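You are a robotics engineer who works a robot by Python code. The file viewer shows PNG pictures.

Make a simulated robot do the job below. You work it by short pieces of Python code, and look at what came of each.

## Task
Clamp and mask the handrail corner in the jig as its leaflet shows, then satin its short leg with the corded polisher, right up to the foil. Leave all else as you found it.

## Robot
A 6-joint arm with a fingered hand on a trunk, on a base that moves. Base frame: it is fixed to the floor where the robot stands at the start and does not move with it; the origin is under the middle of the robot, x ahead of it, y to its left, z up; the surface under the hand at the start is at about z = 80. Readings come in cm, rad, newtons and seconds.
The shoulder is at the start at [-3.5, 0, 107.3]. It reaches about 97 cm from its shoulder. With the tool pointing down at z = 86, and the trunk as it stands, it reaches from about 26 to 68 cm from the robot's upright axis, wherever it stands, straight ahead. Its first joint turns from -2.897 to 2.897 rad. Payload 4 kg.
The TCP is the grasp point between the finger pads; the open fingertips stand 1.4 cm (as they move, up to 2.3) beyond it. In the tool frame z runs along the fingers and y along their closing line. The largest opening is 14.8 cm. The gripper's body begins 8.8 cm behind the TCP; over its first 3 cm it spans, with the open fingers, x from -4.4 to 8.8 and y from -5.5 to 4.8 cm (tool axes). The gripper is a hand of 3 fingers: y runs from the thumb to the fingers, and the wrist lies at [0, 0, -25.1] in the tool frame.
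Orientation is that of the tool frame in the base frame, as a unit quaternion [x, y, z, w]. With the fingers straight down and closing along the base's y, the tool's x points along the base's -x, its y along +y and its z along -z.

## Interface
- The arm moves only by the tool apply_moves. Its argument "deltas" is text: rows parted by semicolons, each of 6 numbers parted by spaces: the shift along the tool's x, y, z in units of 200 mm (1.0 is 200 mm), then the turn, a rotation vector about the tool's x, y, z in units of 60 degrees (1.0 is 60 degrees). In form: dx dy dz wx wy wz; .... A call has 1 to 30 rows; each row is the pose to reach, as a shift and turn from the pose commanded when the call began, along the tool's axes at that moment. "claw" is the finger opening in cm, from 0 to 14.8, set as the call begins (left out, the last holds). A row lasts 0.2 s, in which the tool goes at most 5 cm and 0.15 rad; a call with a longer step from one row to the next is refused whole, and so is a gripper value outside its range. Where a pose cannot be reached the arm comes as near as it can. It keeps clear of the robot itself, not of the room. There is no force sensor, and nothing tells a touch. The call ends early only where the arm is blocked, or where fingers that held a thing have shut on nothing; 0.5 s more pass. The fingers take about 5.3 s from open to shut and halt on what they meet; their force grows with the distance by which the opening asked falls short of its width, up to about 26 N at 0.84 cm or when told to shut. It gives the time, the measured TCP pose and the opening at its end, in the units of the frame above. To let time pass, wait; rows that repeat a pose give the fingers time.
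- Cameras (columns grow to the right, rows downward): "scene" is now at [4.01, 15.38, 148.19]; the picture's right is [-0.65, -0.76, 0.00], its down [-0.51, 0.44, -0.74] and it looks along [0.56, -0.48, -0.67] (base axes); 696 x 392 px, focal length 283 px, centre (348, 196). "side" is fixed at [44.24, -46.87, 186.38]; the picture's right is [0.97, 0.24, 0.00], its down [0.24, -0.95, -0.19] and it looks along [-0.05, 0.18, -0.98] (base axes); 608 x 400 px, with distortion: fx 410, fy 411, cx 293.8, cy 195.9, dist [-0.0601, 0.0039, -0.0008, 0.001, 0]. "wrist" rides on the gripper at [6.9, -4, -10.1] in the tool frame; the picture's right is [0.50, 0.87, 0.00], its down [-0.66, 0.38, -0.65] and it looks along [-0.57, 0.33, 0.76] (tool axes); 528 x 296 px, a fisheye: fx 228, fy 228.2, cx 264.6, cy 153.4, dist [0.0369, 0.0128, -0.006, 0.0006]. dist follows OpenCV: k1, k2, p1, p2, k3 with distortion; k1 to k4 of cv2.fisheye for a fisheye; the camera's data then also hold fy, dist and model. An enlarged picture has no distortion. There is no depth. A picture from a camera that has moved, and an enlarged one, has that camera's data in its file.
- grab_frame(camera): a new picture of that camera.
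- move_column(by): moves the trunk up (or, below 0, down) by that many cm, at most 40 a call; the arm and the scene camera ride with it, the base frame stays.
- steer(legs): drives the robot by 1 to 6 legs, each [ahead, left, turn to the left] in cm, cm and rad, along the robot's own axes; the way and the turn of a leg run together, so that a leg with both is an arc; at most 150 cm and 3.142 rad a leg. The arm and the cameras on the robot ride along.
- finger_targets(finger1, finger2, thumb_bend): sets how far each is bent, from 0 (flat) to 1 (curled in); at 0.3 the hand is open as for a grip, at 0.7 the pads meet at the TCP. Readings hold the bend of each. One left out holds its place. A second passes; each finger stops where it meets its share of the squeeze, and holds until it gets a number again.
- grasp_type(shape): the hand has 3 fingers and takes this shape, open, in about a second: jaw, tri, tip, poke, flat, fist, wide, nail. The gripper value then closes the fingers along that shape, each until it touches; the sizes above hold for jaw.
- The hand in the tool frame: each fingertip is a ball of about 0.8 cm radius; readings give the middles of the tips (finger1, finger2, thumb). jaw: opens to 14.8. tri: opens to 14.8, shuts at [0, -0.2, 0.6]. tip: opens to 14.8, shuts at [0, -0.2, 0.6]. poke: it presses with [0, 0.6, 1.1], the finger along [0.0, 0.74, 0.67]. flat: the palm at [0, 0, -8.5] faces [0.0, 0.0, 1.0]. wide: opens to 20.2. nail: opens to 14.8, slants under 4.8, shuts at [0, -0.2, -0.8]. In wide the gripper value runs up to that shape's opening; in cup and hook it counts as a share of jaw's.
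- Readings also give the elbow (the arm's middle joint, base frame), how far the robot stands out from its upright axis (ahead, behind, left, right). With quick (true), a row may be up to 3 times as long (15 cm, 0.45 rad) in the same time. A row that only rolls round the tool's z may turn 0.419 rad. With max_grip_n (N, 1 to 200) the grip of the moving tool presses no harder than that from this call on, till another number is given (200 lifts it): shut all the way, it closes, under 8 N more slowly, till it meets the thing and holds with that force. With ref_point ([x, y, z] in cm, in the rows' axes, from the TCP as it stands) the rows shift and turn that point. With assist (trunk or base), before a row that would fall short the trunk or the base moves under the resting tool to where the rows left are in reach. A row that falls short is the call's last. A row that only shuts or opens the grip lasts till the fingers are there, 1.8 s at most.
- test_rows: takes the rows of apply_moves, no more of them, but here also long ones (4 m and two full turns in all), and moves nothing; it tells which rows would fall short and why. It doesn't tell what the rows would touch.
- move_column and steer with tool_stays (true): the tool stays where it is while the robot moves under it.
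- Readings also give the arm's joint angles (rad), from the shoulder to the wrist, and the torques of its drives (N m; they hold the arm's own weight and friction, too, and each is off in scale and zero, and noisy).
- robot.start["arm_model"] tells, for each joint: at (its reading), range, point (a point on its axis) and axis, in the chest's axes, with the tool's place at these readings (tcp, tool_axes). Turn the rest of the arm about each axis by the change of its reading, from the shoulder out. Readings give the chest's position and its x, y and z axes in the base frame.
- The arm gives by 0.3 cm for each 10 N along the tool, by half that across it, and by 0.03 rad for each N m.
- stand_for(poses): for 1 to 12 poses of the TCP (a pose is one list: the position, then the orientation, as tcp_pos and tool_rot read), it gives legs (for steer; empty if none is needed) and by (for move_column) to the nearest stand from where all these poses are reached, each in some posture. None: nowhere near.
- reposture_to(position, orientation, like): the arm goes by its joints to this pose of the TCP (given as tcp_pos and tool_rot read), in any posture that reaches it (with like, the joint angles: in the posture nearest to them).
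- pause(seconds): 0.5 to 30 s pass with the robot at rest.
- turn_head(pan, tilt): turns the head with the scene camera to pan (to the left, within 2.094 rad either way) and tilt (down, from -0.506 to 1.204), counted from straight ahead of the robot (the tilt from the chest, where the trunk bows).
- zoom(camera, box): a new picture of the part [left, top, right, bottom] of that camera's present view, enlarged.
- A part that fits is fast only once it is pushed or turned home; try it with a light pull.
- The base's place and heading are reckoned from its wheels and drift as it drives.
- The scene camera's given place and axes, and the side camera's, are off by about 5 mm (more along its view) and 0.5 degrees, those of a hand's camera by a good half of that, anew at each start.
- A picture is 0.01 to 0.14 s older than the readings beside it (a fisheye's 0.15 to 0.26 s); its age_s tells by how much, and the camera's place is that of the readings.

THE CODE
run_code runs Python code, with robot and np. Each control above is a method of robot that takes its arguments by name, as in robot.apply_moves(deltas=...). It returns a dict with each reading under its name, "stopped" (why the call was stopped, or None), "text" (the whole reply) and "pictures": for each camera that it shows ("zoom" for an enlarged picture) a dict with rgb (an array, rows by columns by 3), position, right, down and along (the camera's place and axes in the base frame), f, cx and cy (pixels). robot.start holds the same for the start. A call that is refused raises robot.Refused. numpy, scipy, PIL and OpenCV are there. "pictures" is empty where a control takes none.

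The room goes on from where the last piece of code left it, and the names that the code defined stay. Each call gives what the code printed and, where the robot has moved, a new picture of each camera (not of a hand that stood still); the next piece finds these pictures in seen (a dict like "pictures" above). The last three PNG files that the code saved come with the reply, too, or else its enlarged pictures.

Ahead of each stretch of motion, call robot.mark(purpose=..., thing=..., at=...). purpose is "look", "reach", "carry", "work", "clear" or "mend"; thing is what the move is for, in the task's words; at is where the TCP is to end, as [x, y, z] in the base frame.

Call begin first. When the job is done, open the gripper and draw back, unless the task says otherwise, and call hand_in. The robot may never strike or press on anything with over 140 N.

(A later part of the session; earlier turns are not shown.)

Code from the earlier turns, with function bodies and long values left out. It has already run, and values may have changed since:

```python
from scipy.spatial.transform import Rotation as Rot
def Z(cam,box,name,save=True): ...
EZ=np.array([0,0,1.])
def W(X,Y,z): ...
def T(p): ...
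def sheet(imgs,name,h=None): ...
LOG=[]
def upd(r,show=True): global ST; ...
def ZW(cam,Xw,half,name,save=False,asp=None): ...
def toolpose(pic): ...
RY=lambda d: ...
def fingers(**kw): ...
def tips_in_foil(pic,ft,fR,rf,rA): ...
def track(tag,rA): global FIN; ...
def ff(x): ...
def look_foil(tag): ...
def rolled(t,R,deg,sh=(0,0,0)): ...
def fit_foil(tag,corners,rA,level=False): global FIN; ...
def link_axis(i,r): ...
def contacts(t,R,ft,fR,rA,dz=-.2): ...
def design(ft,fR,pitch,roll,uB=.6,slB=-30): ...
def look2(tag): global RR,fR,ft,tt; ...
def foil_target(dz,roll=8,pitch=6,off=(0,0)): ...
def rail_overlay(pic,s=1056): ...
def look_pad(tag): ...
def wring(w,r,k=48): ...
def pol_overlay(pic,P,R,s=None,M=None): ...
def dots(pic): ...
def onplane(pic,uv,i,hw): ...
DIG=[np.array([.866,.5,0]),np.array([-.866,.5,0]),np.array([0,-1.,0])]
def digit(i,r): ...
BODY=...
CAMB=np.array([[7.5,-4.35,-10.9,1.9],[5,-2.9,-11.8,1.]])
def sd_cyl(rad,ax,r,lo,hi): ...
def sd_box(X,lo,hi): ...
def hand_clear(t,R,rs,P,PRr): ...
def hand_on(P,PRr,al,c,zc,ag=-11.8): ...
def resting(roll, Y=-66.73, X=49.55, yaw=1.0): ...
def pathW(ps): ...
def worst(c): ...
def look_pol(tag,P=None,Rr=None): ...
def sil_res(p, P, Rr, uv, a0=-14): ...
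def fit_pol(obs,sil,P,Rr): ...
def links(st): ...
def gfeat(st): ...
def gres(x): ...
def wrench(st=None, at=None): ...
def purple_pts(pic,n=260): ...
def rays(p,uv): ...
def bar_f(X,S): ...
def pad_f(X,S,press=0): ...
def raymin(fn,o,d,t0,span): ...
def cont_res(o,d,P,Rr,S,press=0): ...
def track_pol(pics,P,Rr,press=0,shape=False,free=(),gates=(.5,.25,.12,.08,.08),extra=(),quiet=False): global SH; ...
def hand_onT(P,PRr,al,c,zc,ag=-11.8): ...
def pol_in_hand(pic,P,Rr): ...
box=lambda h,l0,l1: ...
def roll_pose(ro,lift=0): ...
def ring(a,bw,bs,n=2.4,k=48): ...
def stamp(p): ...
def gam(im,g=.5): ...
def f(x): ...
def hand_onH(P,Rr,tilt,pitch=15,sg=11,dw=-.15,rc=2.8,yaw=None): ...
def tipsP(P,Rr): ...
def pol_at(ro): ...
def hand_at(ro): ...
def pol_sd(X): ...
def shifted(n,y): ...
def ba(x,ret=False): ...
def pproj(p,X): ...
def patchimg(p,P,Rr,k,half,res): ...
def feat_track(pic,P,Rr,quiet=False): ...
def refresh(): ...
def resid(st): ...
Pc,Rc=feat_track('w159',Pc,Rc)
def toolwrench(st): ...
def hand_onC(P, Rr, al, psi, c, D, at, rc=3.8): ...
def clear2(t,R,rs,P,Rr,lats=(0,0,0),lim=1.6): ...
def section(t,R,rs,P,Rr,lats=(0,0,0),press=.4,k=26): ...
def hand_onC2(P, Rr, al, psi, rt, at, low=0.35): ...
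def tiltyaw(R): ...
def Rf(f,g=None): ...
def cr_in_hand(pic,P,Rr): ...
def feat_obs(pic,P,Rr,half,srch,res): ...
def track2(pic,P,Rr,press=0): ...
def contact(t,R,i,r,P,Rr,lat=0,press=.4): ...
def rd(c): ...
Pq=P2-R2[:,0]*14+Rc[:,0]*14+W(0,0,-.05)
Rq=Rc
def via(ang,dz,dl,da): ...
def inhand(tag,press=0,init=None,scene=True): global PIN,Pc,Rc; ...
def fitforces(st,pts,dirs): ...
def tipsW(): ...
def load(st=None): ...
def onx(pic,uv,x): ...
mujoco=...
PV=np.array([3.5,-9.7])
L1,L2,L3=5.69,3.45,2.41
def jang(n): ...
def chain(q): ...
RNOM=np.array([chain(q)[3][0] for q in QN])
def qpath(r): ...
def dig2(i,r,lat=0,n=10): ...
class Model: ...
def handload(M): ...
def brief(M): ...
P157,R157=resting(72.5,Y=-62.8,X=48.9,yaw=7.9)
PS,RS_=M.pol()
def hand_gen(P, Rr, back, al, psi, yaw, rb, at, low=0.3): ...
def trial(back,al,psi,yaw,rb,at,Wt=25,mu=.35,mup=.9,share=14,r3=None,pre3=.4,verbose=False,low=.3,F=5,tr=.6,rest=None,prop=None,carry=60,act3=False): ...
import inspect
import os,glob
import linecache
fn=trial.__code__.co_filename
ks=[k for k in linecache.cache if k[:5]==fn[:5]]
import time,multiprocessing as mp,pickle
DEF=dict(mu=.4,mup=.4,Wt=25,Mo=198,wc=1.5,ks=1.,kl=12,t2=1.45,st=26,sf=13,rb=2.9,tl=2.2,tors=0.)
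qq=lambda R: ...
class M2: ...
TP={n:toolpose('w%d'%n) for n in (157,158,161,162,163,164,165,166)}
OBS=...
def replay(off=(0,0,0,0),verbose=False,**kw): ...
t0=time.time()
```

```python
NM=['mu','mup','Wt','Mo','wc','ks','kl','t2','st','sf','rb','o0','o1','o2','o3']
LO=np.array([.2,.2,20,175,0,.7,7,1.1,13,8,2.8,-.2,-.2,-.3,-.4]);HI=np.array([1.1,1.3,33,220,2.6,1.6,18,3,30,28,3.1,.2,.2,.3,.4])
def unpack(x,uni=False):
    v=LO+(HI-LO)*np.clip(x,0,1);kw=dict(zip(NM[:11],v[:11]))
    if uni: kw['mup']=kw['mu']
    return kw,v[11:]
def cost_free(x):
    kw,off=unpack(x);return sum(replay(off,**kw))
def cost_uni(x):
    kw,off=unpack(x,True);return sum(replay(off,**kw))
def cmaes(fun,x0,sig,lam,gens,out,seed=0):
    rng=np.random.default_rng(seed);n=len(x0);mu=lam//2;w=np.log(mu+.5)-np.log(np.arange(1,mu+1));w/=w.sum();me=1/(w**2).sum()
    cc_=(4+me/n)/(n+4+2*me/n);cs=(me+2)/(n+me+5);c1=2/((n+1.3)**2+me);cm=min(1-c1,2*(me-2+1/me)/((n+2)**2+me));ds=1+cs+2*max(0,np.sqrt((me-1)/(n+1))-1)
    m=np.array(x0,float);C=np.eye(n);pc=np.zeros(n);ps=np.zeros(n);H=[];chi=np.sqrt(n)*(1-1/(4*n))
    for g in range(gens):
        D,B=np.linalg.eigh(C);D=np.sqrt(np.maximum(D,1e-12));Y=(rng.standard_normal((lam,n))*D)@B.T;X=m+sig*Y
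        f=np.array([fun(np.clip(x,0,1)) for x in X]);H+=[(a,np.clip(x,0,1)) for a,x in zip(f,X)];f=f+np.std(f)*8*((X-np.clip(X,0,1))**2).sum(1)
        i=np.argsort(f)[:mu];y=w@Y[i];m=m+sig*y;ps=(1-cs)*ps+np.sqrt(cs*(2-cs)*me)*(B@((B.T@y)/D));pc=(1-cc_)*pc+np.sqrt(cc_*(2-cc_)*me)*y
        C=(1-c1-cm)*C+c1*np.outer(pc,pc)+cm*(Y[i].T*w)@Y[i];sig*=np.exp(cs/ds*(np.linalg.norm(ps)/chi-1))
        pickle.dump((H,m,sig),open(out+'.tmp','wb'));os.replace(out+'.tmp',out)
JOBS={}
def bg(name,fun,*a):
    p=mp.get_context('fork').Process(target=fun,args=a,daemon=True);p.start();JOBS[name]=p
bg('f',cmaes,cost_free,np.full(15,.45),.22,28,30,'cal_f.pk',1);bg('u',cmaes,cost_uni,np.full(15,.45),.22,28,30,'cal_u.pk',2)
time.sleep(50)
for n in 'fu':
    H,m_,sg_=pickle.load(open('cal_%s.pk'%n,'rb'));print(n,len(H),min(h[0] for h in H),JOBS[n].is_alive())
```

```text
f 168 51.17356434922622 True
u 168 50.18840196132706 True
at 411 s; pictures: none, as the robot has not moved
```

```python
def wait(T_=100):
    t0=time.time()
    while time.time()-t0<T_ and any(p.is_alive() for p in JOBS.values()): time.sleep(1)
wait(110)
for n in 'fu':
    H,m_,sg_=pickle.load(open('cal_%s.pk'%n,'rb'));print(n,len(H),JOBS[n].is_alive());H.sort(key=lambda h:h[0])
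    for h in H[:5]: print('%.1f'%h[0],dict(zip(NM,(LO+(HI-LO)*h[1]).round(2).tolist())))
```

```text
f 504 True
46.7 {'mu': 0.38, 'mup': 0.86, 'Wt': 32.2, 'Mo': 175.0, 'wc': 1.43, 'ks': 1.38, 'kl': 13.0, 't2': 1.47, 'st': 19.63, 'sf': 11.09, 'rb': 2.82, 'o0': -0.1, 'o1': 0.03, 'o2': 0.03, 'o3': 0.02}
51.2 {'mu': 0.24, 'mup': 0.83, 'Wt': 26.04, 'Mo': 184.53, 'wc': 2.07, 'ks': 1.41, 'kl': 17.03, 't2': 2.82, 'st': 16.19, 'sf': 13.4, 'rb': 2.95, 'o0': 0.07, 'o1': 0.09, 'o2': 0.22, 'o3': 0.31}
52.2 {'mu': 0.66, 'mup': 0.96, 'Wt': 31.57, 'Mo': 178.44, 'wc': 1.23, 'ks': 1.41, 'kl': 14.06, 't2': 1.45, 'st': 18.79, 'sf': 12.0, 'rb': 2.8, 'o0': 0.06, 'o1': -0.02, 'o2': -0.02, 'o3': 0.22}
54.7 {'mu': 0.42, 'mup': 0.78, 'Wt': 28.64, 'Mo': 186.2, 'wc': 1.14, 'ks': 1.41, 'kl': 12.44, 't2': 1.58, 'st': 19.63, 'sf': 9.81, 'rb': 2.92, 'o0': 0.05, 'o1': -0.12, 'o2': 0.07, 'o3': -0.09}
55.4 {'mu': 0.46, 'mup': 0.85, 'Wt': 33.0, 'Mo': 175.0, 'wc': 1.46, 'ks': 1.58, 'kl': 13.23, 't2': 1.36, 'st': 16.49, 'sf': 16.53, 'rb': 2.94, 'o0': -0.01, 'o1': -0.11, 'o2': 0.14, 'o3': -0.07}
u 504 True
39.5 {'mu': 0.58, 'mup': 1.01, 'Wt': 28.67, 'Mo': 181.87, 'wc': 1.05, 'ks': 1.46, 'kl': 12.28, 't2': 2.92, 'st': 20.75, 'sf': 13.94, 'rb': 2.9, 'o0': 0.13, 'o1': -0.04, 'o2': 0.05, 'o3': -0.21}
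39.8 {'mu': 0.65, 'mup': 1.27, 'Wt': 27.97, 'Mo': 175.35, 'wc': 0.9, 'ks': 1.51, 'kl': 14.1, 't2': 2.89, 'st': 17.45, 'sf': 10.3, 'rb': 2.83, 'o0': 0.16, 'o1': -0.2, 'o2': 0.09, 'o3': -0.19}
40.9 {'mu': 0.49, 'mup': 1.3, 'Wt': 28.45, 'Mo': 178.84, 'wc': 0.77, 'ks': 1.6, 'kl': 11.49, 't2': 2.85, 'st': 24.6, 'sf': 11.58, 'rb': 2.88, 'o0': 0.12, 'o1': -0.1, 'o2': 0.16, 'o3': -0.18}
44.4 {'mu': 0.68, 'mup': 0.78, 'Wt': 30.11, 'Mo': 184.91, 'wc': 0.2, 'ks': 1.6, 'kl': 15.96, 't2': 2.21, 'st': 16.8, 'sf': 12.72, 'rb': 2.8, 'o0': -0.07, 'o1': 0.08, 'o2': -0.01, 'o3': 0.01}
45.2 {'mu': 0.63, 'mup': 0.51, 'Wt': 27.45, 'Mo': 190.42, 'wc': 0.32, 'ks': 1.54, 'kl': 18.0, 't2': 2.51, 'st': 18.58, 'sf': 8.0, 'rb': 2.88, 'o0': 0.2, 'o1': 0.16, 'o2': 0.12, 'o3': -0.08}
at 411 s; pictures: none, as the robot has not moved
```

```python
wait(115)
for n in 'fu':
    H,m_,sg_=pickle.load(open('cal_%s.pk'%n,'rb'));print(n,len(H),JOBS[n].is_alive());H.sort(key=lambda h:h[0])
    for h in H[:4]: print('%.1f'%h[0],dict(zip(NM,(LO+(HI-LO)*h[1]).round(2).tolist())))
kw,off=unpack(H[0][1],True);replay(off,True,**kw)
```

```text
f 840 False
46.1 {'mu': 0.57, 'mup': 0.85, 'Wt': 27.56, 'Mo': 178.19, 'wc': 1.48, 'ks': 1.51, 'kl': 11.21, 't2': 1.33, 'st': 13.63, 'sf': 14.62, 'rb': 2.86, 'o0': 0.03, 'o1': 0.08, 'o2': 0.08, 'o3': 0.3}
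46.7 {'mu': 0.38, 'mup': 0.86, 'Wt': 32.2, 'Mo': 175.0, 'wc': 1.43, 'ks': 1.38, 'kl': 13.0, 't2': 1.47, 'st': 19.63, 'sf': 11.09, 'rb': 2.82, 'o0': -0.1, 'o1': 0.03, 'o2': 0.03, 'o3': 0.02}
47.4 {'mu': 0.47, 'mup': 0.88, 'Wt': 30.65, 'Mo': 178.73, 'wc': 1.39, 'ks': 1.6, 'kl': 12.73, 't2': 2.14, 'st': 17.35, 'sf': 12.53, 'rb': 2.82, 'o0': 0.05, 'o1': 0.03, 'o2': 0.1, 'o3': 0.4}
47.4 {'mu': 0.52, 'mup': 0.92, 'Wt': 33.0, 'Mo': 181.5, 'wc': 1.25, 'ks': 1.49, 'kl': 13.33, 't2': 1.73, 'st': 18.24, 'sf': 10.47, 'rb': 2.8, 'o0': -0.03, 'o1': -0.07, 'o2': 0.21, 'o3': 0.23}
u 840 False
34.9 {'mu': 0.51, 'mup': 1.16, 'Wt': 25.52, 'Mo': 180.06, 'wc': 0.41, 'ks': 1.49, 'kl': 13.2, 't2': 2.53, 'st': 19.66, 'sf': 12.1, 'rb': 2.95, 'o0': 0.05, 'o1': -0.01, 'o2': 0.05, 'o3': -0.12}
36.5 {'mu': 0.55, 'mup': 0.96, 'Wt': 27.01, 'Mo': 175.88, 'wc': 0.49, 'ks': 1.41, 'kl': 16.18, 't2': 2.6, 'st': 17.76, 'sf': 12.38, 'rb': 2.93, 'o0': 0.1, 'o1': -0.12, 'o2': 0.02, 'o3': -0.03}
38.4 {'mu': 0.59, 'mup': 1.11, 'Wt': 26.2, 'Mo': 175.0, 'wc': 0.49, 'ks': 1.57, 'kl': 13.14, 't2': 2.66, 'st': 19.44, 'sf': 11.97, 'rb': 2.91, 'o0': 0.05, 'o1': -0.08, 'o2': 0.1, 'o3': -0.13}
39.3 {'mu': 0.51, 'mup': 1.13, 'Wt': 28.36, 'Mo': 183.48, 'wc': 0.44, 'ks': 1.58, 'kl': 15.06, 't2': 2.12, 'st': 22.02, 'sf': 10.81, 'rb': 2.9, 'o0': 0.08, 'o1': -0.08, 'o2': -0.05, 'o3': -0.05}
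164 headz 83.70 roll 60 al 74 psi 26.9 pad 0.40 [[-22.4, 0.8, 3.6], [-13.4, 3.6, -2.2], [-13.0, -3.8, -0.4]] r [8.24, 4.39, 4.41] z [0.6, 0.8, 1.0]
      {'head-bench': '6/0.50', 'd0-barrel': '5/0.51', 'd1-paddle': '13/0.51', 'd2-barrel': '21/0.50'}
      resid [-1.3, 0.6, 1.0, 1.1, 2.6, 1.2, -0.8, -1.6, -0.4, 1.6, -0.5, 0.9, 0.0, 0.0, -1.0, 0.6]
165 headz 83.68 roll 59 al 72 psi 23.5 pad 0.40 [[-22.7, 0.4, 3.7], [-13.5, 3.8, -1.9], [-12.8, -3.7, 0.2]] r [8.23, 4.59, 4.5] z [0.6, 0.9, 1.0]
      {'head-bench': '6/0.50', 'd0-barrel': '5/0.51', 'd1-paddle': '15/0.51', 'd2-barrel': '22/0.51'}
      resid [0.6, 1.2, 1.6, 1.5, 0.6, -0.4, -1.7, -1.6, -0.1, 0.9, -0.4, 0.7, 0.2, 0.0, -0.8, 0.6]
166 headz 83.67 roll 58 al 70 psi 22.4 pad 0.40 [[-22.7, 0.3, 3.7], [-13.5, 3.8, -1.9], [-12.7, -3.7, 0.3]] r [8.29, 4.64, 4.49] z [0.6, 0.9, 1.0]
      {'head-bench': '6/0.51', 'd0-barrel': '5/0.51', 'd1-paddle': '16/0.50', 'd2-barrel': '24/0.51'}
      resid [0.9, 0.9, 1.5, 1.8, 1.2, 0.1, -2.0, -1.0, -0.6, 1.1, -0.4, 0.1, 0.0, -0.1, -0.9, -1.4]
158 headz 83.65 roll 67 al 98 psi -6.8 pad 0.41 [[-5.9, -3.7, 0.4], [-17.4, -3.7, -1.0], [-11.9, 4.3, 0.3]] r [7.32, 7.23, 3.38] z [0.6, 0.6, 1.1]
      {'head-bench': '10/0.25', 'd0-neck': '15/0.41', 'd1-barrel': '13/0.21', 'd2-paddle': '21/0.35'}
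      resid [-1.1, 0.8, -0.9, -0.2, -1.9, -1.3, -0.9, -1.4, 0.2, 0.4, 0.8, -0.5, 1.3, -0.1, -0.9, 1.0]
at 411 s; pictures: none, as the robot has not moved
```

```python
wc_=Pc+Rc[:,1]*7
z1=ZW('scene',wc_,24,'wh1');z1b=ZW('side',wc_,32,'wh1b')
upd(robot.pause(seconds=0.5))
z2=ZW('scene',wc_,24,'wh2');z2b=ZW('side',wc_,32,'wh2b')
sheet([gam(z1['rgb'],.7),gam(z2['rgb'],.7)],'a1',550);sheet([gam(z1b['rgb'],.7),gam(z2b['rgb'],.7)],'a2',600)
z3=Z('scene',[545,145,625,200],'sk',False);z4=Z('wrist',[300,0,400,56],'dl',False)
sheet([z3['rgb'],gam(z4['rgb'],.7)],'a3',550);load()
```

```text
t 411.8 stopped None | TCP(table) [ 46.405 -63.143  85.39 ] head 134.3 z-axis [-0.453  0.14  -0.88 ] meas-cmd [ 0.067 -0.083 -0.708] rot err [-0.012  0.019  0.008] w 9.88
  tips [[7.42, 4.43, 0.42], [-3.95, 2.18, 0.88], [0.03, -4.21, 1.2]] bend [0.26, 0.5, 0.59]
  q [0.412, 0.909, 0.0, 1.047, 0.171, 1.517, -2.531] tq [2.48, -34.09, -1.43, -9.24, 1.24, 2.38, -0.25] chest [-32.92, -54.56, 107.8] base [-26.49, -54.89, -0.024]
vertical load -17.5 N at a -11.9 y 2.5 chi 10.4
at 412 s; pictures: scene, wrist, side, a1.png, a2.png, a3.png
```

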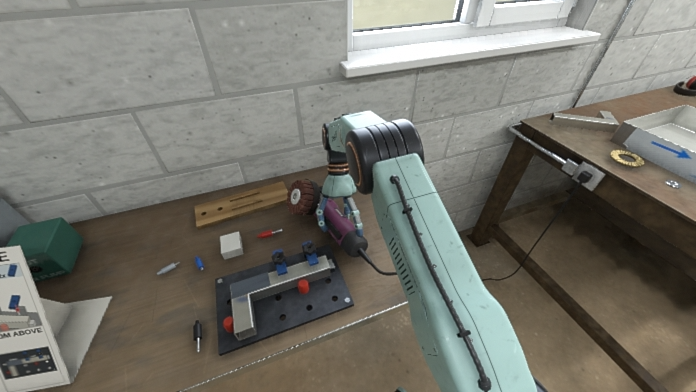

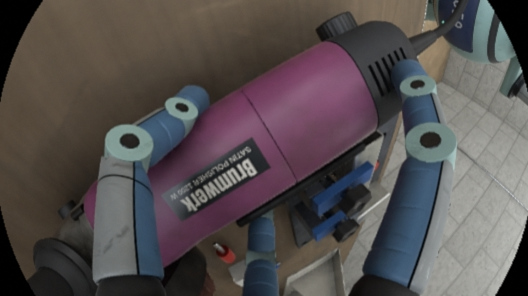

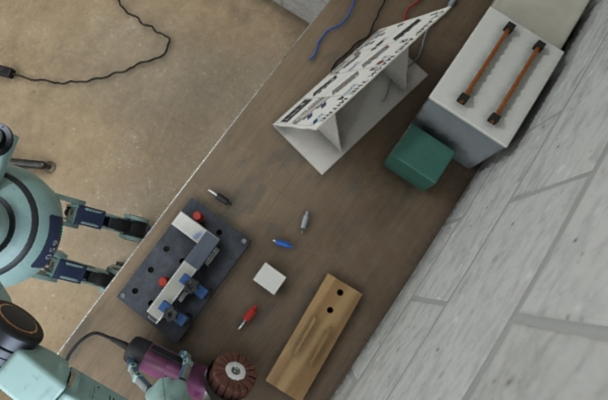

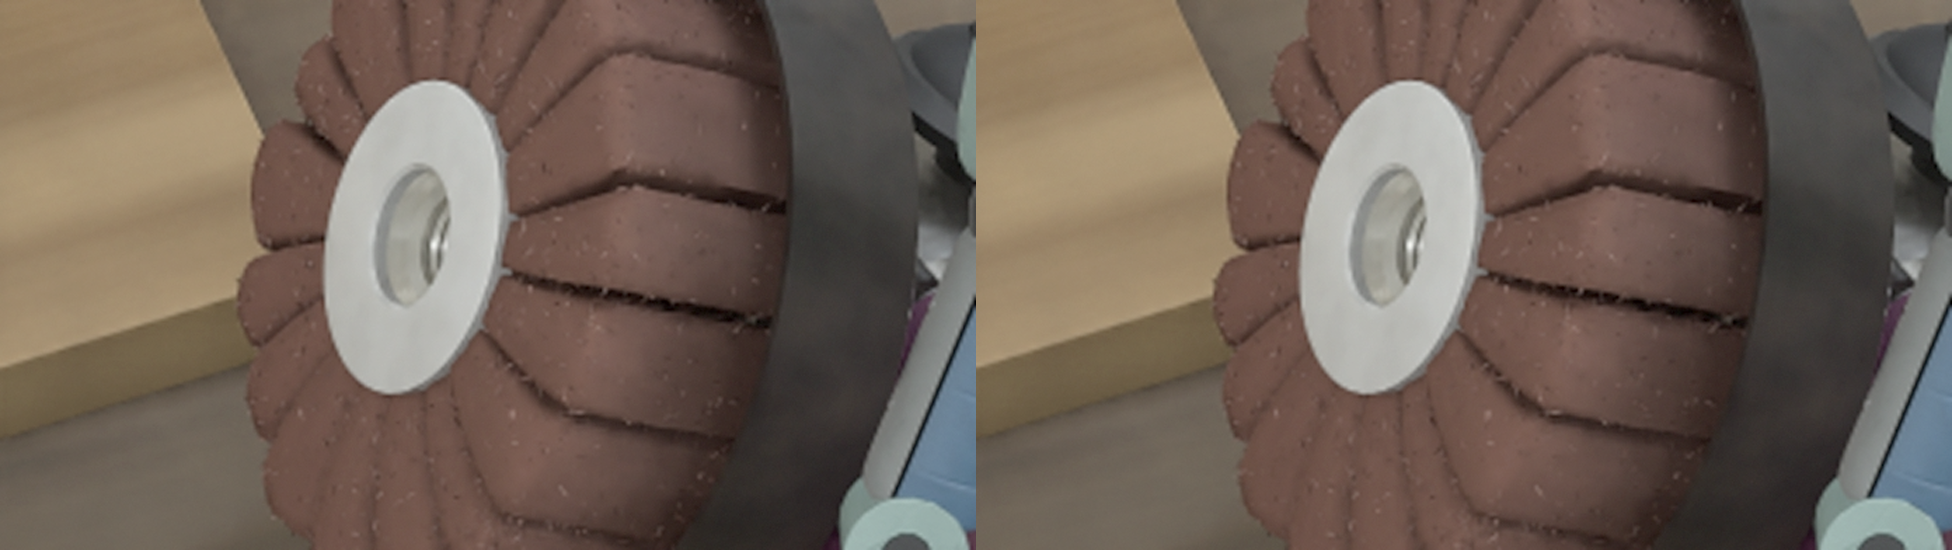

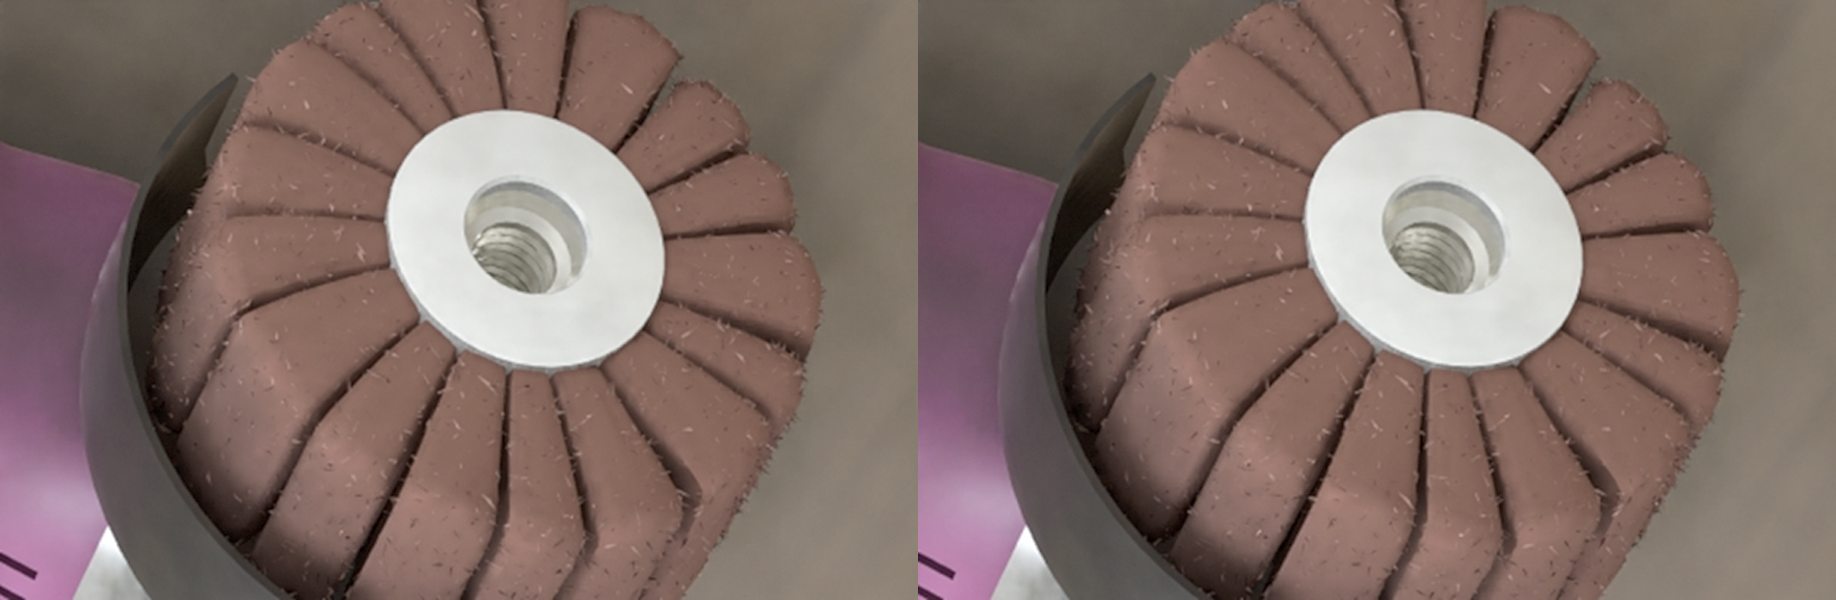

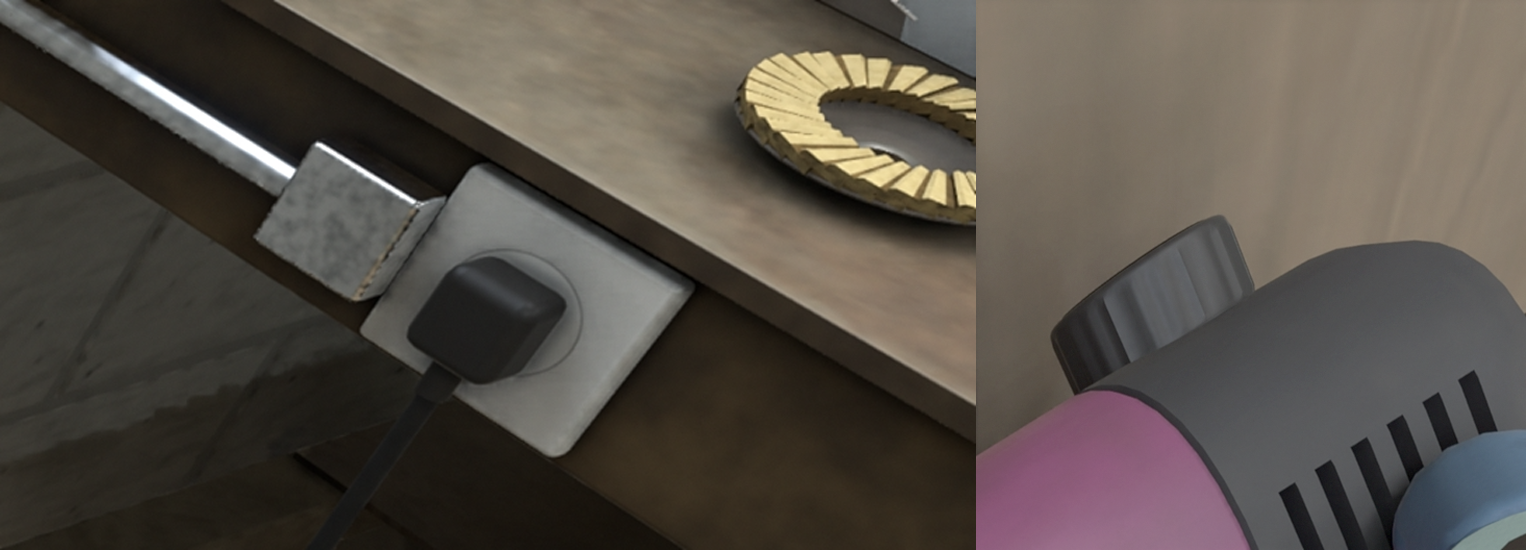

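```python
ENS=[dict(mu=.52,mup=.52,Wt=27,Mo=182,wc=.5,ks=1.5,kl=13,t2=2.5,st=19.5,sf=12,rb=2.93),
     dict(mu=.42,mup=.85,Wt=30,Mo=186,wc=1.4,ks=1.4,kl=12,t2=1.5,st=19,sf=11,rb=2.88),
     dict(mu=.55,mup=.55,Wt=29,Mo=195,wc=1.3,ks=1.2,kl=11,t2=1.8,st=24,sf=13,rb=2.9)]
MS=[M2(**e) for e in ENS]
RG=np.arange(10.9,-.11,-.1);DG=[np.array([dig2(i,r,0,8) for r in RG]) for i in range(3)]   # (nr, npts, 4)
def hand_pose(P,Rr,al,psi,hd,at,lat,dep):
    # hd: direction of the thumb round the hand's axis (0: on the paddle side, 90: toward the head); the hand's axis passes the barrel's axis at a=at, 'lat' to the paddle side, at tool z=-dep
    A,B,C=np.radians([al,psi,hd]);a,w,s=Rr.T;up=np.cos(A)*w+np.sin(A)*s;l=np.sin(A)*w-np.cos(A)*s
    u=np.cos(B)*up+np.sin(B)*a;f=np.cos(B)*a-np.sin(B)*up;y=-(np.cos(C)*l+np.sin(C)*f);z=-u
    return P+a*at+l*lat+z*dep,np.c_[np.cross(y,z),y,z]
def first_touch(g,P,Rr):
    out=[]
    for i in range(3):
        S=DG[i];X=(g[0]+S[...,:3]@g[1].T-P)@Rr
        db=np.sqrt(X[...,1]**2+X[...,2]**2+np.maximum(-22.8-X[...,0],0)**2+np.maximum(X[...,0]+.5,0)**2)-np.interp(X[...,0],[-6,-.5],[2.93,3.7])-S[...,3]
        dp=np.linalg.norm(X-np.clip(X,[-20,2.7,-.9],[-10.55,3.9,.9]),axis=-1)-S[...,3];d=np.minimum(db,dp).min(1)
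        k0=int(d[:60].argmax());k=np.nonzero(d[k0:]<0)[0];k=len(RG)-1 if len(k)==0 else max(k0+k[0]-1,k0);out.append((k,d[k0]))
    return out
def feas(g,P,Rr,floor=80):
    ft=first_touch(g,P,Rr);pen=0;rs=[]
    for i,(k,dm) in enumerate(ft):
        pen+=max(0,.1-dm);rs.append(RG[k]);S=np.vstack([DG[i][max(k-4,0)],DG[i][min(k+4,len(RG)-1)]]);Xw=g[0]+S[:,:3]@g[1].T;sd=pol_sd((Xw-P)@Rr)
        pen+=max(0,.1-((Xw[:,2]-S[:,3]).min()-floor))+max(0,.5-(sd['wheel']-S[:,3]).min())+max(0,.1-(sd['guard']-S[:,3]).min())+max(0,-.1-(sd['handle']-S[:,3]).min())
        pen+=max(0,.3-(np.linalg.norm((Xw-P)@Rr-[-21.6,-3.4,0],axis=1)-1.2-S[:,3]).min())
    S=np.vstack([BODY,CAMB]);Xw=g[0]+S[:,:3]@g[1].T;sd=pol_sd((Xw-P)@Rr)
    pen+=sum(max(0,m_-(sd[k]-S[:,3]).min()) for k,m_ in [('wheel',.6),('guard',.2),('handle',.1),('barrel',0)])+max(0,.5-((Xw[:,2]-S[:,3]).min()-floor))
    return pen,np.array(rs)
def upvec(ro,pi): ro,pi=np.radians([ro,pi]);return np.array([-np.sin(pi),np.cos(pi)*np.cos(ro),np.cos(pi)*np.sin(ro)])   # world up in the polisher frame (pi: nose down)
XS=np.array([[0,5,0],[0,-2,0],[-12,3,0],[-12,-3,0]]);XL=np.array([3.2,3.2,2.0,2.0])
def capacity(M,g,P,Rr,rs,pre,carry,work,F=8,verbose=False,kmax=2.2):
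    m,d=M.m,M.d;m.opt.gravity[:]=0;m.geom_pos[0,2]=0;M.place(g,(P,Rr),rs);M.num=np.maximum(rs-pre,-.1);Wt=M.p['Wt'];q0=d.qpos[M.pa:M.pa+7].copy();a0=Rr[:,0]
    def ext(s,f):   # the bench keeps it from turning and from sinking while the digits close
        Pp,Q=s.pol();rv=.5*np.cross(Q.T,Rr.T).sum(0);dz=(P-a0*11-(Pp-Q[:,0]*11));v=d.cvel[s.pb]
        d.xfrc_applied[s.pb]=np.r_[EZ*dz[2]*25+dz*3-v[3:]*70,rv*6-v[:3]*.15]
    M.ext=ext;M.step(.9);d.xfrc_applied[:]=0
    if verbose: M.show('closed')
    import copy;st=(d.qpos.copy(),d.ctrl.copy(),M.u.copy());Pp,Q0=M.pol();X0=Pp+XS@Q0.T;res=[]
    for up,Fw in [(upvec(*c),0) for c in carry]+[(upvec(*work),F)]:
        d.qpos[:],d.ctrl[:],M.u[:]=st;d.qvel[:]=0;U=Q0@up;tx=np.cross(Q0[:,1],U);tx/=max(np.linalg.norm(tx),1e-6);e0=0;cap=kmax;n=0
        for k in np.arange(.1,kmax+.01,.1):
            n+=1
            def ext(s,f):
                kk=k-.1+.1*f;m.opt.gravity[:]=-9.81*kk*U
                if Fw: Pq_,Q=s.pol();Fv=kk*Fw*(U+tx*.5*(1,0,-1,0)[n%4]);d.xfrc_applied[s.pb]=np.r_[Fv,np.cross((Pq_+Q[:,1]*6-U*5.3)/100-d.xipos[s.pb],Fv)]
            M.ext=ext;M.step(.14);Pp,Q=M.pol();e=(np.linalg.norm(Pp+XS@Q.T-X0,axis=1)/XL).max()
            if verbose and abs(k-1)<.01: M.show('k=1 e=%.2f'%e)
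            if Fw and d.qpos[-1]<.0034 and k>.65: cap=k-.1-(.0034-d.qpos[-1])*100;break
            if e>1: cap=k-.1+.1*(1-e0)/(e-e0);break
            e0=e
        if verbose: M.show('end %.2f'%cap)
        res.append(cap);d.xfrc_applied[:]=0
    return res
g=TP[162];pen,rs=feas(g,Pq,Rq);print(pen,rs)
t0=time.time()
for M in MS: print(np.round(capacity(M,g,Pq,Rq,rs,np.array([0,3,3.]),[(73,0),(40,0),(110,0),(73,30)],(90,0)),2))
print(time.time()-t0)
g=TP[157];pen,rs=feas(g,P157,R157);print(pen,rs)
for M in MS: print(np.round(capacity(M,g,P157,R157,rs,np.array([0,0,4.]),[(73,0),(40,0),(20,0),(73,30)],(90,0)),2))
```

```text
0.13904920164978876 [9.1 4.8 3.5]
[0.06 0.06 0.07 0.06 0.06]
[0.05 0.05 0.05 0.05 0.04]
[0.14 0.13 0.16 0.14 0.17]
0.17061543464660645
0 [6.7 6.4 5.1]
[0.13 0.15 0.19 0.13 0.12]
[0.1  0.11 0.12 0.1  0.1 ]
[0.61 0.83 0.8  0.66 0.72]
at 412 s; pictures: none, as the robot has not moved
```

```python
g=TP[162];pen,rs=feas(g,Pq,Rq)
print(capacity(MS[0],g,Pq,Rq,rs,np.array([0,3,3.]),[(73,0)],(90,0),verbose=True));print(MS[0].d.qvel.round(2))
```

```text
closed headz 87.26 roll 71 al 78 psi 52.6 pad 0.41 [[-24.6, 0.7, 10.5], [-18.9, 4.2, 1.2], [-18.9, -2.9, 2.3]] r [9.16, 4.87, 2.58] z [0.1, 0.6, 0.9]
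      {'wrist-handle': '2/0.39', 'd1-paddle': '19/0.17', 'd2-barrel': '20/0.11'}
end 0.06 headz 87.10 roll 73 al 87 psi 61.3 pad -0.00 [[-23.6, 4.1, 14.4], [-18.5, 5.3, 4.0], [-19.4, 0.6, 5.8]] r [9.16, 4.0, 1.73] z [0.1, 0.6, 0.7]
      {}
end 0.06 headz 87.22 roll 70 al 85 psi 62.1 pad -0.00 [[-23.2, 4.7, 14.3], [-18.4, 5.3, 3.9], [-19.2, 0.9, 5.9]] r [9.16, 3.89, 1.61] z [0.1, 0.6, 0.7]
      {}
[np.float64(0.06334536555998102), np.float64(0.0630276040838892)]
[ 0.   -0.   -0.   -0.    0.    0.    0.   -0.    0.   -0.    0.19  0.17 -0.17 -0.11  0.19 -0.2  -0.11  0.08 -0.01 -0.03  1.01 -1.43  1.22  0.  ]
at 412 s; pictures: none, as the robot has not moved
```

```python
def capacity(M,g,P,Rr,rs,pre,carry,work,F=8,verbose=False,kmax=2.2,wpt=6.):
    m,d=M.m,M.d;m.opt.gravity[:]=0;m.geom_pos[0,2]=0;M.place(g,(P,Rr),rs);M.num=np.maximum(rs-pre,-.1);dv=m.body_dofadr[M.pb]
    m.dof_damping[dv:dv+6]=[1500,1500,3000,8,8,8];m.dof_armature[dv:dv+6]=[30,30,3000,30,30,30];M.step(1.1);m.dof_damping[dv:dv+6]=[5,5,5,.02,.02,.02];m.dof_armature[dv:dv+6]=0;d.qvel[:]=0
    if verbose: M.show('closed')
    st=(d.qpos.copy(),d.ctrl.copy(),M.u.copy());Pp,Q0=M.pol();X0=Pp+XS@Q0.T;res=[]
    for up,Fw in [(upvec(*c),0) for c in carry]+([(upvec(*work),F)] if work else []):
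        d.qpos[:],d.ctrl[:],M.u[:]=st;d.qvel[:]=0;U=Q0@up;tx=np.cross(Q0[:,1],U);tx/=max(np.linalg.norm(tx),1e-6);e0=0;cap=kmax;n=0
        for k in np.arange(.3,kmax+.01,.1):
            n+=1
            def ext(s,f):
                kk=k-.1+.1*f;m.opt.gravity[:]=-9.81*kk*U
                if Fw:
                    Pq_,Q=s.pol();Fv=kk*Fw*(U+tx*.5*np.sin((n+f)*np.pi/2));r_=(Pq_+Q[:,1]*wpt-U*5.3)/100-d.xipos[s.pb];x=d.xfrc_applied[s.pb];x[:3]=Fv;mujoco.mju_cross(x[3:],r_,Fv)
            M.ext=ext;M.step(.14);Pp,Q=M.pol();e=(np.linalg.norm(Pp+XS@Q.T-X0,axis=1)/XL).max()
            if verbose and abs(k-1)<.01: M.show('k=1 e=%.2f'%e)
            if Fw and d.qpos[-1]<.0034 and k>.65: cap=k-.1-(.0034-d.qpos[-1])*100;break
            if e>1: cap=k-.1+.1*(1-e0)/(e-e0);break
            e0=e
        if verbose: M.show('end %.2f'%cap)
        res.append(cap);d.xfrc_applied[:]=0
    return res
g=TP[162];pen,rs=feas(g,Pq,Rq);print(pen,rs)
t0=time.time()
for M in MS: print(np.round(capacity(M,g,Pq,Rq,rs,np.array([.8,3,3.]),[(73,0),(40,0),(110,0),(73,30)],(90,0)),2))
print(time.time()-t0)
g=TP[157];pen,rs=feas(g,P157,R157);print(pen,rs)
for M in MS: print(np.round(capacity(M,g,P157,R157,rs,np.array([0,0,4.]),[(73,0),(40,0),(20,0),(73,30)],(90,0)),2))
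```

```text
0.13904920164978876 [9.1 4.8 3.5]
[0.9  0.92 1.05 1.02 0.56]
[0.76 0.71 1.   0.85 0.87]
[1.11 0.92 1.24 1.09 1.26]
0.8145782947540283
0 [6.7 6.4 5.1]
[0.62 1.13 1.17 0.62 0.81]
[0.51 0.82 0.98 0.52 0.57]
[0.73 1.09 1.03 0.73 0.89]
at 412 s; pictures: none, as the robot has not moved
```

```python
print(T(PS),T(RS_[:,0]),T(RS_[:,1]))
def deepest(P,Rr,al,psi,hd,at,lat,floor=80,dmax=4.6):
    best=None
    for dep in np.arange(dmax,-1.6,-.5):
        g=hand_pose(P,Rr,al,psi,hd,at,lat,dep);pen,rs=feas(g,P,Rr,floor)
        if best is None or pen<best[0]: best=(pen,dep,g,rs)
        if pen==0: break
    if best[0]==0 and best[1]<dmax:
        for dd in (.25,.125):
            g=hand_pose(P,Rr,al,psi,hd,at,lat,best[1]+dd);pen,rs=feas(g,P,Rr,floor)
            if pen==0: best=(0,best[1]+dd,g,rs)
    return best
def on_paddle(g,rs,P,Rr): return min(contact(*g,i,rs[i],P,Rr,press=0)['dp'] for i in range(3))<.15
def screen(out,seed,floor,Tmax):
    rng=np.random.default_rng(seed);H=[];t0=time.time();n=0
    while time.time()-t0<Tmax:
        x=[rng.uniform(25,160 if floor<79 else 120),rng.uniform(-45,40),rng.uniform(-180,180),rng.uniform(-15,-8),rng.uniform(-2.5,2.5)];n+=1
        pen,dep,g,rs=deepest(PS,RS_,*x,floor=floor)
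        if pen>0 or not on_paddle(g,rs,PS,RS_): continue
        pre=np.where(rs>7,.8,3.)
        c=capacity(MS[0],g,PS,RS_,rs,pre,[(x[0]-50,0),(x[0],15),(x[0]+45,0)],(90,15));H.append((x+[dep],rs,c))
        if len(H)%20==0: pickle.dump((H,n),open(out+'.tmp','wb'));os.replace(out+'.tmp',out)
bg('a',screen,'sc_a.pk',1,80,330);bg('b',screen,'sc_b.pk',2,60,330)
wait(115)
def top(out,k=14):
    H,n=pickle.load(open(out,'rb'));print(out,len(H),n);H.sort(key=lambda h:-min(max(h[2][:3]),h[2][3]))
    for h in H[:k]: print(np.round(h[0],1).tolist(),h[1].round(1),np.round(h[2],2))
    return H
top('sc_a.pk');top('sc_b.pk');
```

```text
[ 60.956 -62.285  83.717] [0.999 0.001 0.036] [-0.011  0.957  0.289]
sc_a.pk 500 3369
[69.6, -0.9, 123.2, -11.0, -1.2, 1.6] [5.2 5.3 4.1] [1.54 0.72 0.63 1.05]
[85.0, 24.7, 155.8, -13.9, 1.6, 0.1] [8.3 3.5 5.5] [0.97 0.72 0.48 0.91]
[91.2, -29.1, -142.1, -9.6, -1.3, -0.3] [6.4 7.8 2.8] [0.78 0.9  0.51 1.11]
[83.8, 14.3, 18.5, -13.0, 0.4, 0.3] [ 5.1 10.7  4.4] [1.25 0.83 0.94 0.86]
[76.1, -30.3, -150.3, -10.4, 0.7, -0.2] [4.2 8.6 4.7] [0.63 0.86 0.72 0.9 ]
[77.1, -28.1, -142.2, -11.2, -1.5, 0.5] [6.6 8.4 2.3] [0.74 0.83 0.37 0.84]
[66.0, 18.5, 110.6, -10.3, -2.1, 1.3] [2.2 6.7 3.5] [0.85 0.4  0.38 0.81]
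[82.9, -28.4, -129.2, -11.7, -2.5, 0.6] [7.4 3.5 1.4] [0.96 0.7  0.34 0.81]
[100.2, 24.6, 163.1, -14.9, -0.6, -0.5] [8.5 6.9 3.2] [0.43 0.8  1.01 0.79]
[90.3, -31.6, -140.9, -9.8, 0.2, -1.2] [4.8 6.7 4.9] [0.5  0.78 0.55 0.86]
[73.6, 9.0, 45.2, -14.6, 2.1, 1.5] [5.6 6.2 2.5] [0.81 0.52 0.57 0.77]
[91.6, 26.4, -88.0, -14.6, 0.9, -0.5] [4.5 5.  8.1] [0.72 0.49 0.39 0.72]
[83.9, -12.2, 170.4, -10.0, 2.4, 1.1] [6.8 1.7 6. ] [0.55 0.46 0.71 0.69]
[79.0, -11.9, 1.9, -10.1, -0.5, -0.2] [6.2 6.7 4.9] [0.96 0.57 0.72 0.68]
sc_b.pk 520 2455
[109.2, -21.1, -118.5, -12.5, -1.3, 3.7] [5.2 3.7 3.6] [2.2  1.56 1.33 2.2 ]
[134.5, -22.2, 52.8, -12.2, 2.2, 4.2] [4.8 3.2 0.6] [1.24 1.96 2.2  2.2 ]
[117.2, -31.5, -14.1, -9.4, -1.9, 3.2] [8.7 0.4 6.6] [1.94 1.41 1.14 2.2 ]
[149.3, 11.4, 130.0, -11.1, -0.6, 4.6] [10.2  3.3  2.8] [0.43 0.62 1.85 2.2 ]
[116.2, -11.3, -116.1, -12.0, -1.5, 4.6] [5.1 1.7 3.9] [1.42 1.83 1.47 1.94]
[121.2, 13.4, 168.5, -12.5, 0.9, 4.6] [9.8 2.6 2.3] [1.67 0.74 1.04 2.01]
[149.5, -10.4, 6.9, -11.7, -0.8, 4.1] [ 3.3 10.5  3.9] [0.57 0.91 1.62 2.02]
[82.9, -21.8, -123.5, -13.6, -1.3, 2.8] [5.3 5.2 2.2] [2.09 1.36 1.1  1.61]
[149.1, -30.9, 63.8, -12.6, 1.7, 3.2] [4.5 2.4 4.2] [1.   1.4  2.2  1.55]
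[126.5, -10.4, -168.3, -14.4, 1.8, 4.1] [2.1 5.7 4. ] [0.76 0.97 1.82 1.52]
[120.3, -1.9, -132.1, -9.2, -1.8, 4.2] [ 6.  10.3  0.1] [1.64 0.73 0.4  1.49]
[111.5, 4.7, 45.6, -12.4, 1.8, 3.7] [4.5 9.4 2.2] [1.24 1.36 0.5  1.6 ]
[128.6, -26.9, -18.1, -14.6, -0.9, 3.6] [10.7  1.1  4.7] [0.97 1.3  0.96 1.52]
[58.7, 27.6, 132.3, -13.6, -0.2, 3.4] [9.8 2.6 3.9] [0.57 0.47 1.29 1.29]
at 412 s; pictures: none, as the robot has not moved
```

```python
wait(225)
Ha=top('sc_a.pk',22);Hb=top('sc_b.pk',16)
```

```text
sc_a.pk 1380 9379
[94.1, 14.5, 34.4, -14.7, -0.6, -0.0] [ 3.3 10.3  6.3] [0.6  0.9  1.1  1.14]
[69.6, -0.9, 123.2, -11.0, -1.2, 1.6] [5.2 5.3 4.1] [1.54 0.72 0.63 1.05]
[70.6, 5.6, 168.8, -13.8, 0.9, 1.2] [8.9 4.4 4.3] [1.27 0.83 1.02 0.97]
[77.8, 21.0, 150.2, -15.0, -0.4, 0.8] [10.   5.4  3.2] [0.46 0.79 1.11 0.94]
[85.0, 24.7, 155.8, -13.9, 1.6, 0.1] [8.3 3.5 5.5] [0.97 0.72 0.48 0.91]
[90.3, 18.4, 145.6, -12.9, 1.4, -0.4] [9.6 3.7 6. ] [0.95 0.8  0.38 0.9 ]
[91.2, -29.1, -142.1, -9.6, -1.3, -0.3] [6.4 7.8 2.8] [0.78 0.9  0.51 1.11]
[92.1, -32.0, -167.6, -11.0, 1.9, -0.3] [3.8 4.3 5.6] [0.6  0.55 1.09 0.89]
[76.7, 18.4, 167.2, -13.6, 1.3, 1.1] [8.  3.8 4.7] [1.15 0.86 1.2  0.87]
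[57.7, -38.8, -116.0, -10.1, -2.1, -0.5] [6.6 2.5 2.8] [1.3  1.09 0.68 0.87]
[83.8, 14.3, 18.5, -13.0, 0.4, 0.3] [ 5.1 10.7  4.4] [1.25 0.83 0.94 0.86]
[76.1, -30.3, -150.3, -10.4, 0.7, -0.2] [4.2 8.6 4.7] [0.63 0.86 0.72 0.9 ]
[83.8, -22.2, 66.9, -13.9, 1.4, 0.8] [4.8 5.  5.8] [0.54 0.52 0.84 0.85]
[77.1, -28.1, -142.2, -11.2, -1.5, 0.5] [6.6 8.4 2.3] [0.74 0.83 0.37 0.84]
[75.7, -0.4, -176.4, -14.0, 1.2, 1.5] [6.2 5.3 4.4] [0.83 0.54 0.61 0.87]
[88.1, 9.0, 158.6, -13.6, 0.7, 0.1] [10.8  5.1  4.6] [0.83 0.72 0.64 1.13]
[65.5, 19.8, 121.2, -11.8, -1.5, 1.2] [4.5 5.6 3.2] [0.96 0.51 0.47 0.83]
[78.1, 8.9, 160.7, -13.2, 2.0, 1.1] [9.1 2.9 5.7] [0.82 0.71 0.72 0.83]
[75.9, 9.3, 32.9, -14.3, 1.0, 0.1] [ 5.1 10.9  4.2] [1.11 0.58 0.5  0.81]
[66.0, 18.5, 110.6, -10.3, -2.1, 1.3] [2.2 6.7 3.5] [0.85 0.4  0.38 0.81]
[77.9, -29.2, -133.5, -12.4, -1.7, 0.5] [6.5 5.6 2.3] [1.11 0.76 0.31 0.81]
[82.9, -28.4, -129.2, -11.7, -2.5, 0.6] [7.4 3.5 1.4] [0.96 0.7  0.34 0.81]
sc_b.pk 1520 7267
[109.2, -21.1, -118.5, -12.5, -1.3, 3.7] [5.2 3.7 3.6] [2.2  1.56 1.33 2.2 ]
[134.5, -22.2, 52.8, -12.2, 2.2, 4.2] [4.8 3.2 0.6] [1.24 1.96 2.2  2.2 ]
[87.1, -7.4, 52.0, -14.9, 1.1, 4.6] [ 2.8 10.   4.4] [1.23 1.41 2.2  2.2 ]
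[85.2, 17.7, 172.1, -13.3, 1.0, 4.5] [9.4 2.1 2.5] [1.57 2.2  1.9  2.2 ]
[124.6, -6.1, 122.0, -13.9, -1.2, 4.6] [3.8 4.6 2.4] [2.2  1.51 0.87 2.2 ]
[140.7, -11.7, 120.3, -14.9, -1.3, 4.6] [3.  4.5 2.8] [2.2  1.21 1.   2.2 ]
[124.7, -21.9, -113.1, -14.1, -2.2, 3.6] [6.6 0.8 1. ] [2.05 0.59 0.62 2.06]
[129.5, 9.8, 51.1, -14.7, 0.7, 4.6] [2.  9.8 4.6] [1.26 1.33 2.2  2.04]
[147.7, -34.6, 111.8, -12.7, -1.6, 3.0] [1.  5.2 5.6] [2.03 1.43 0.71 2.2 ]
[106.7, -12.1, -123.9, -11.6, -2.0, 4.4] [ 6.8  1.7 -0.1] [2.07 1.57 1.09 1.94]
[117.2, -31.5, -14.1, -9.4, -1.9, 3.2] [8.7 0.4 6.6] [1.94 1.41 1.14 2.2 ]
[102.5, -29.5, 64.7, -15.0, 1.8, 3.6] [4.4 4.2 4.6] [0.88 1.38 2.2  1.9 ]
[149.3, 11.4, 130.0, -11.1, -0.6, 4.6] [10.2  3.3  2.8] [0.43 0.62 1.85 2.2 ]
[145.8, -20.3, 46.6, -13.3, 2.1, 4.2] [5.  9.5 1.7] [0.96 0.98 2.2  1.84]
[126.9, -38.6, 66.7, -10.4, 2.0, 2.0] [5.2 2.7 4.3] [1.09 1.61 2.2  1.83]
[116.2, -11.3, -116.1, -12.0, -1.5, 4.6] [5.1 1.7 3.9] [1.42 1.83 1.47 1.94]
at 412 s; pictures: none, as the robot has not moved
```

```python
GL=np.array([45,-48,-40,-17,-3,-.5,-.5,-.5,5,0,0]);GH=np.array([150,40,40,-7,3,4,4,4,160,40,35])
def dec(x,hd0):
    v=GL+(GH-GL)*x;v[2]+=hd0;return v
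def evalg(v,floor=80,rest=None,verbose=False,models=None,F=8):
    P,Rr=rest or (PS,RS_);pen,dep,g,rs=deepest(P,Rr,*v[:5],floor=floor)
    if pen>0: return -pen,None
    dp=min(contact(*g,i,rs[i],P,Rr,press=0)['dp'] for i in range(3))
    if dp>.15: return -dp*.2,None
    C=[]
    for M in (models or MS):
        C.append(capacity(M,g,P,Rr,rs,v[5:8],[(v[8],v[9])],(90,v[10]),verbose=verbose,F=F))
        if min(C[0])<.55 and not verbose: return min(C[0])*.8,(dep,rs,np.array(C))
    C=np.array(C);return float(np.mean(np.maximum(C,.05)**-4.)**-.25),(dep,rs,C)
def optg(tag,starts,floor,gens=28,lam=18):
    for j,v0 in enumerate(starts):
        v0=np.array(v0,float);hd0=v0[2];v0[2]=0
        cmaes(lambda x:-evalg(dec(x,hd0),floor)[0],(v0-GL)/(GH-GL),.09,lam,gens,'og_%s%d.pk'%(tag,j),j)
def repg(tag,starts,floor,k=1):
    for j,v0 in enumerate(starts):
        fn='og_%s%d.pk'%(tag,j)
        if not os.path.exists(fn): continue
        H,m_,sg_=pickle.load(open(fn,'rb'));H.sort(key=lambda h:h[0])
        for x in [h[1] for h in H[:k]]+[np.clip(m_,0,1)]:
            v=dec(x,v0[2]);s,o=evalg(v,floor);print(tag,j,len(H),'%.2f'%s,v.round(1).tolist(),o and (round(o[0],2),o[1].round(1).tolist(),o[2].T.round(2).tolist()))
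SA=[[72,0,122,-11.5,-1.2,2,2,2,22,3,15],[78,18,165,-13.6,1.2,1,3,3,120,10,15],[92,14,32,-14.5,-.4,3,1,3,130,10,15],[85,-29,-142,-10,-1.3,2,1,3,80,15,15]]
SB=[[75,-12,-122,-12,-1.5,2,2,2,25,3,15],[80,10,15,-12.7,.3,3,1,3,30,3,15],[88,-30,-168,-11,1.8,3,3,3,130,10,15],[74,8,168,-13.5,1,1,3,3,22,3,15]]
bg('a',optg,'A',SA,80);bg('b',optg,'B',SB,80)
wait(280);repg('A',SA,80);repg('B',SB,80)
```

```text
A 0 504 1.18 [83.3, 2.4, 122.9, -11.1, -0.7, 2.8, 2.4, 3.4, 5.0, 0.0, 12.5] (np.float64(1.1), [6.6, 5.1, 5.2], [[2.2, 1.98, 2.2], [1.21, 0.84, 1.23]])
A 0 504 1.17 [81.9, 3.3, 122.6, -11.2, -0.6, 2.8, 2.1, 3.5, 5.0, 0.0, 11.7] (np.float64(1.22), [6.8, 5.0, 5.4], [[2.2, 1.85, 2.2], [1.22, 0.83, 1.21]])
A 1 504 1.37 [76.2, 30.6, 173.2, -14.0, 1.6, 1.7, 3.5, 3.1, 160.0, 11.7, 18.7] (np.float64(0.6), [6.9, 3.3, 5.1], [[1.9, 1.81, 2.2], [1.15, 1.18, 1.26]])
A 1 504 1.34 [79.1, 29.3, 177.3, -13.8, 1.7, 2.1, 3.4, 2.8, 160.0, 8.3, 16.9] (np.float64(0.85), [6.1, 3.2, 5.2], [[2.18, 2.08, 2.2], [1.19, 1.06, 1.25]])
A 2 18 0.71 [73.4, 15.0, 22.9, -13.5, 0.0, 2.6, 0.6, 3.0, 126.7, 15.5, 17.3] (np.float64(-0.15), [4.5, 10.3, 4.8], [[0.73, 0.62, 0.83], [0.62, 0.77, 1.04]])
A 2 18 0.75 [91.6, 8.9, 32.9, -14.8, 0.2, 2.8, 0.9, 3.0, 127.9, 10.5, 14.8] (np.float64(0.1), [4.2, 10.8, 5.4], [[0.83, 0.56, 0.76], [1.12, 0.86, 1.21]])
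B 0 504 1.21 [68.6, -31.0, -118.7, -10.3, -1.9, 1.8, 2.6, 2.9, 34.3, 1.5, 19.2] (np.float64(1.1), [6.4, 3.5, 2.3], [[1.51, 1.33, 1.23], [1.19, 1.03, 1.22]])
B 0 504 0.82 [69.2, -31.1, -122.2, -10.4, -1.7, 1.5, 2.7, 2.8, 32.7, 3.1, 16.9] (np.float64(0.72), [6.1, 4.2, 2.6], [[1.49, 1.33, 1.21], [0.97, 0.55, 1.19]])
B 1 504 1.08 [78.5, 16.6, 32.4, -14.6, 0.6, 3.5, 1.3, 3.3, 16.1, 0.0, 19.4] (np.float64(0.85), [4.4, 10.5, 4.4], [[2.12, 1.31, 1.2], [0.98, 0.86, 1.11]])
B 1 504 1.04 [79.4, 14.4, 30.4, -14.3, 0.5, 3.2, 1.5, 3.2, 12.2, 0.0, 19.9] (np.float64(0.6), [4.5, 10.8, 4.5], [[1.31, 1.21, 1.11], [0.98, 0.85, 1.14]])
B 2 108 1.04 [91.1, -26.7, -175.3, -10.3, 2.9, 2.3, 2.3, 2.4, 141.7, 10.5, 18.4] (np.float64(0.47), [2.6, 1.8, 6.5], [[1.44, 1.03, 1.51], [1.04, 0.78, 1.43]])
B 2 108 0.96 [79.1, -25.6, -172.3, -11.3, 3.0, 3.5, 3.1, 2.7, 122.1, 8.1, 26.8] (np.float64(1.1), [1.6, 1.6, 6.6], [[1.12, 0.92, 1.42], [0.82, 0.84, 1.16]])
at 412 s; pictures: none, as the robot has not moved
```

```python
wait(280);repg('A',SA,80,0);repg('B',SB,80,0)
```

```text
A 0 504 1.17 [81.9, 3.3, 122.6, -11.2, -0.6, 2.8, 2.1, 3.5, 5.0, 0.0, 11.7] (np.float64(1.22), [6.8, 5.0, 5.4], [[2.2, 1.85, 2.2], [1.22, 0.83, 1.21]])
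A 1 504 1.34 [79.1, 29.3, 177.3, -13.8, 1.7, 2.1, 3.4, 2.8, 160.0, 8.3, 16.9] (np.float64(0.85), [6.1, 3.2, 5.2], [[2.18, 2.08, 2.2], [1.19, 1.06, 1.25]])
A 2 504 1.12 [94.0, 17.5, 40.8, -14.9, -1.0, 2.9, 1.4, 3.3, 148.4, 6.1, 13.7] (np.float64(-0.03), [2.8, 9.9, 7.4], [[1.26, 1.11, 1.08], [1.26, 1.22, 0.96]])
A 3 396 1.02 [88.3, -29.8, -135.5, -9.4, -1.4, 1.9, 1.3, 2.5, 82.4, 24.9, 16.0] (np.float64(-0.28), [6.3, 6.2, 2.9], [[1.0, 0.92, 1.01], [1.11, 0.99, 1.19]])
B 0 504 0.82 [69.2, -31.1, -122.2, -10.4, -1.7, 1.5, 2.7, 2.8, 32.7, 3.1, 16.9] (np.float64(0.72), [6.1, 4.2, 2.6], [[1.49, 1.33, 1.21], [0.97, 0.55, 1.19]])
B 1 504 1.04 [79.4, 14.4, 30.4, -14.3, 0.5, 3.2, 1.5, 3.2, 12.2, 0.0, 19.9] (np.float64(0.6), [4.5, 10.8, 4.5], [[1.31, 1.21, 1.11], [0.98, 0.85, 1.14]])
B 2 504 1.30 [94.3, -29.1, -177.2, -10.2, 2.5, 3.4, 2.9, 2.7, 127.8, 10.8, 33.9] (np.float64(0.35), [3.4, 2.6, 6.1], [[1.57, 1.4, 1.66], [1.22, 1.04, 1.47]])
B 3 324 1.12 [84.8, 22.0, 154.1, -13.3, 1.2, 0.7, 2.6, 2.4, 18.9, 2.2, 17.4] (np.float64(0.22), [9.2, 3.9, 5.2], [[1.31, 1.21, 1.17], [1.12, 0.92, 1.25]])
at 412 s; pictures: none, as the robot has not moved
```

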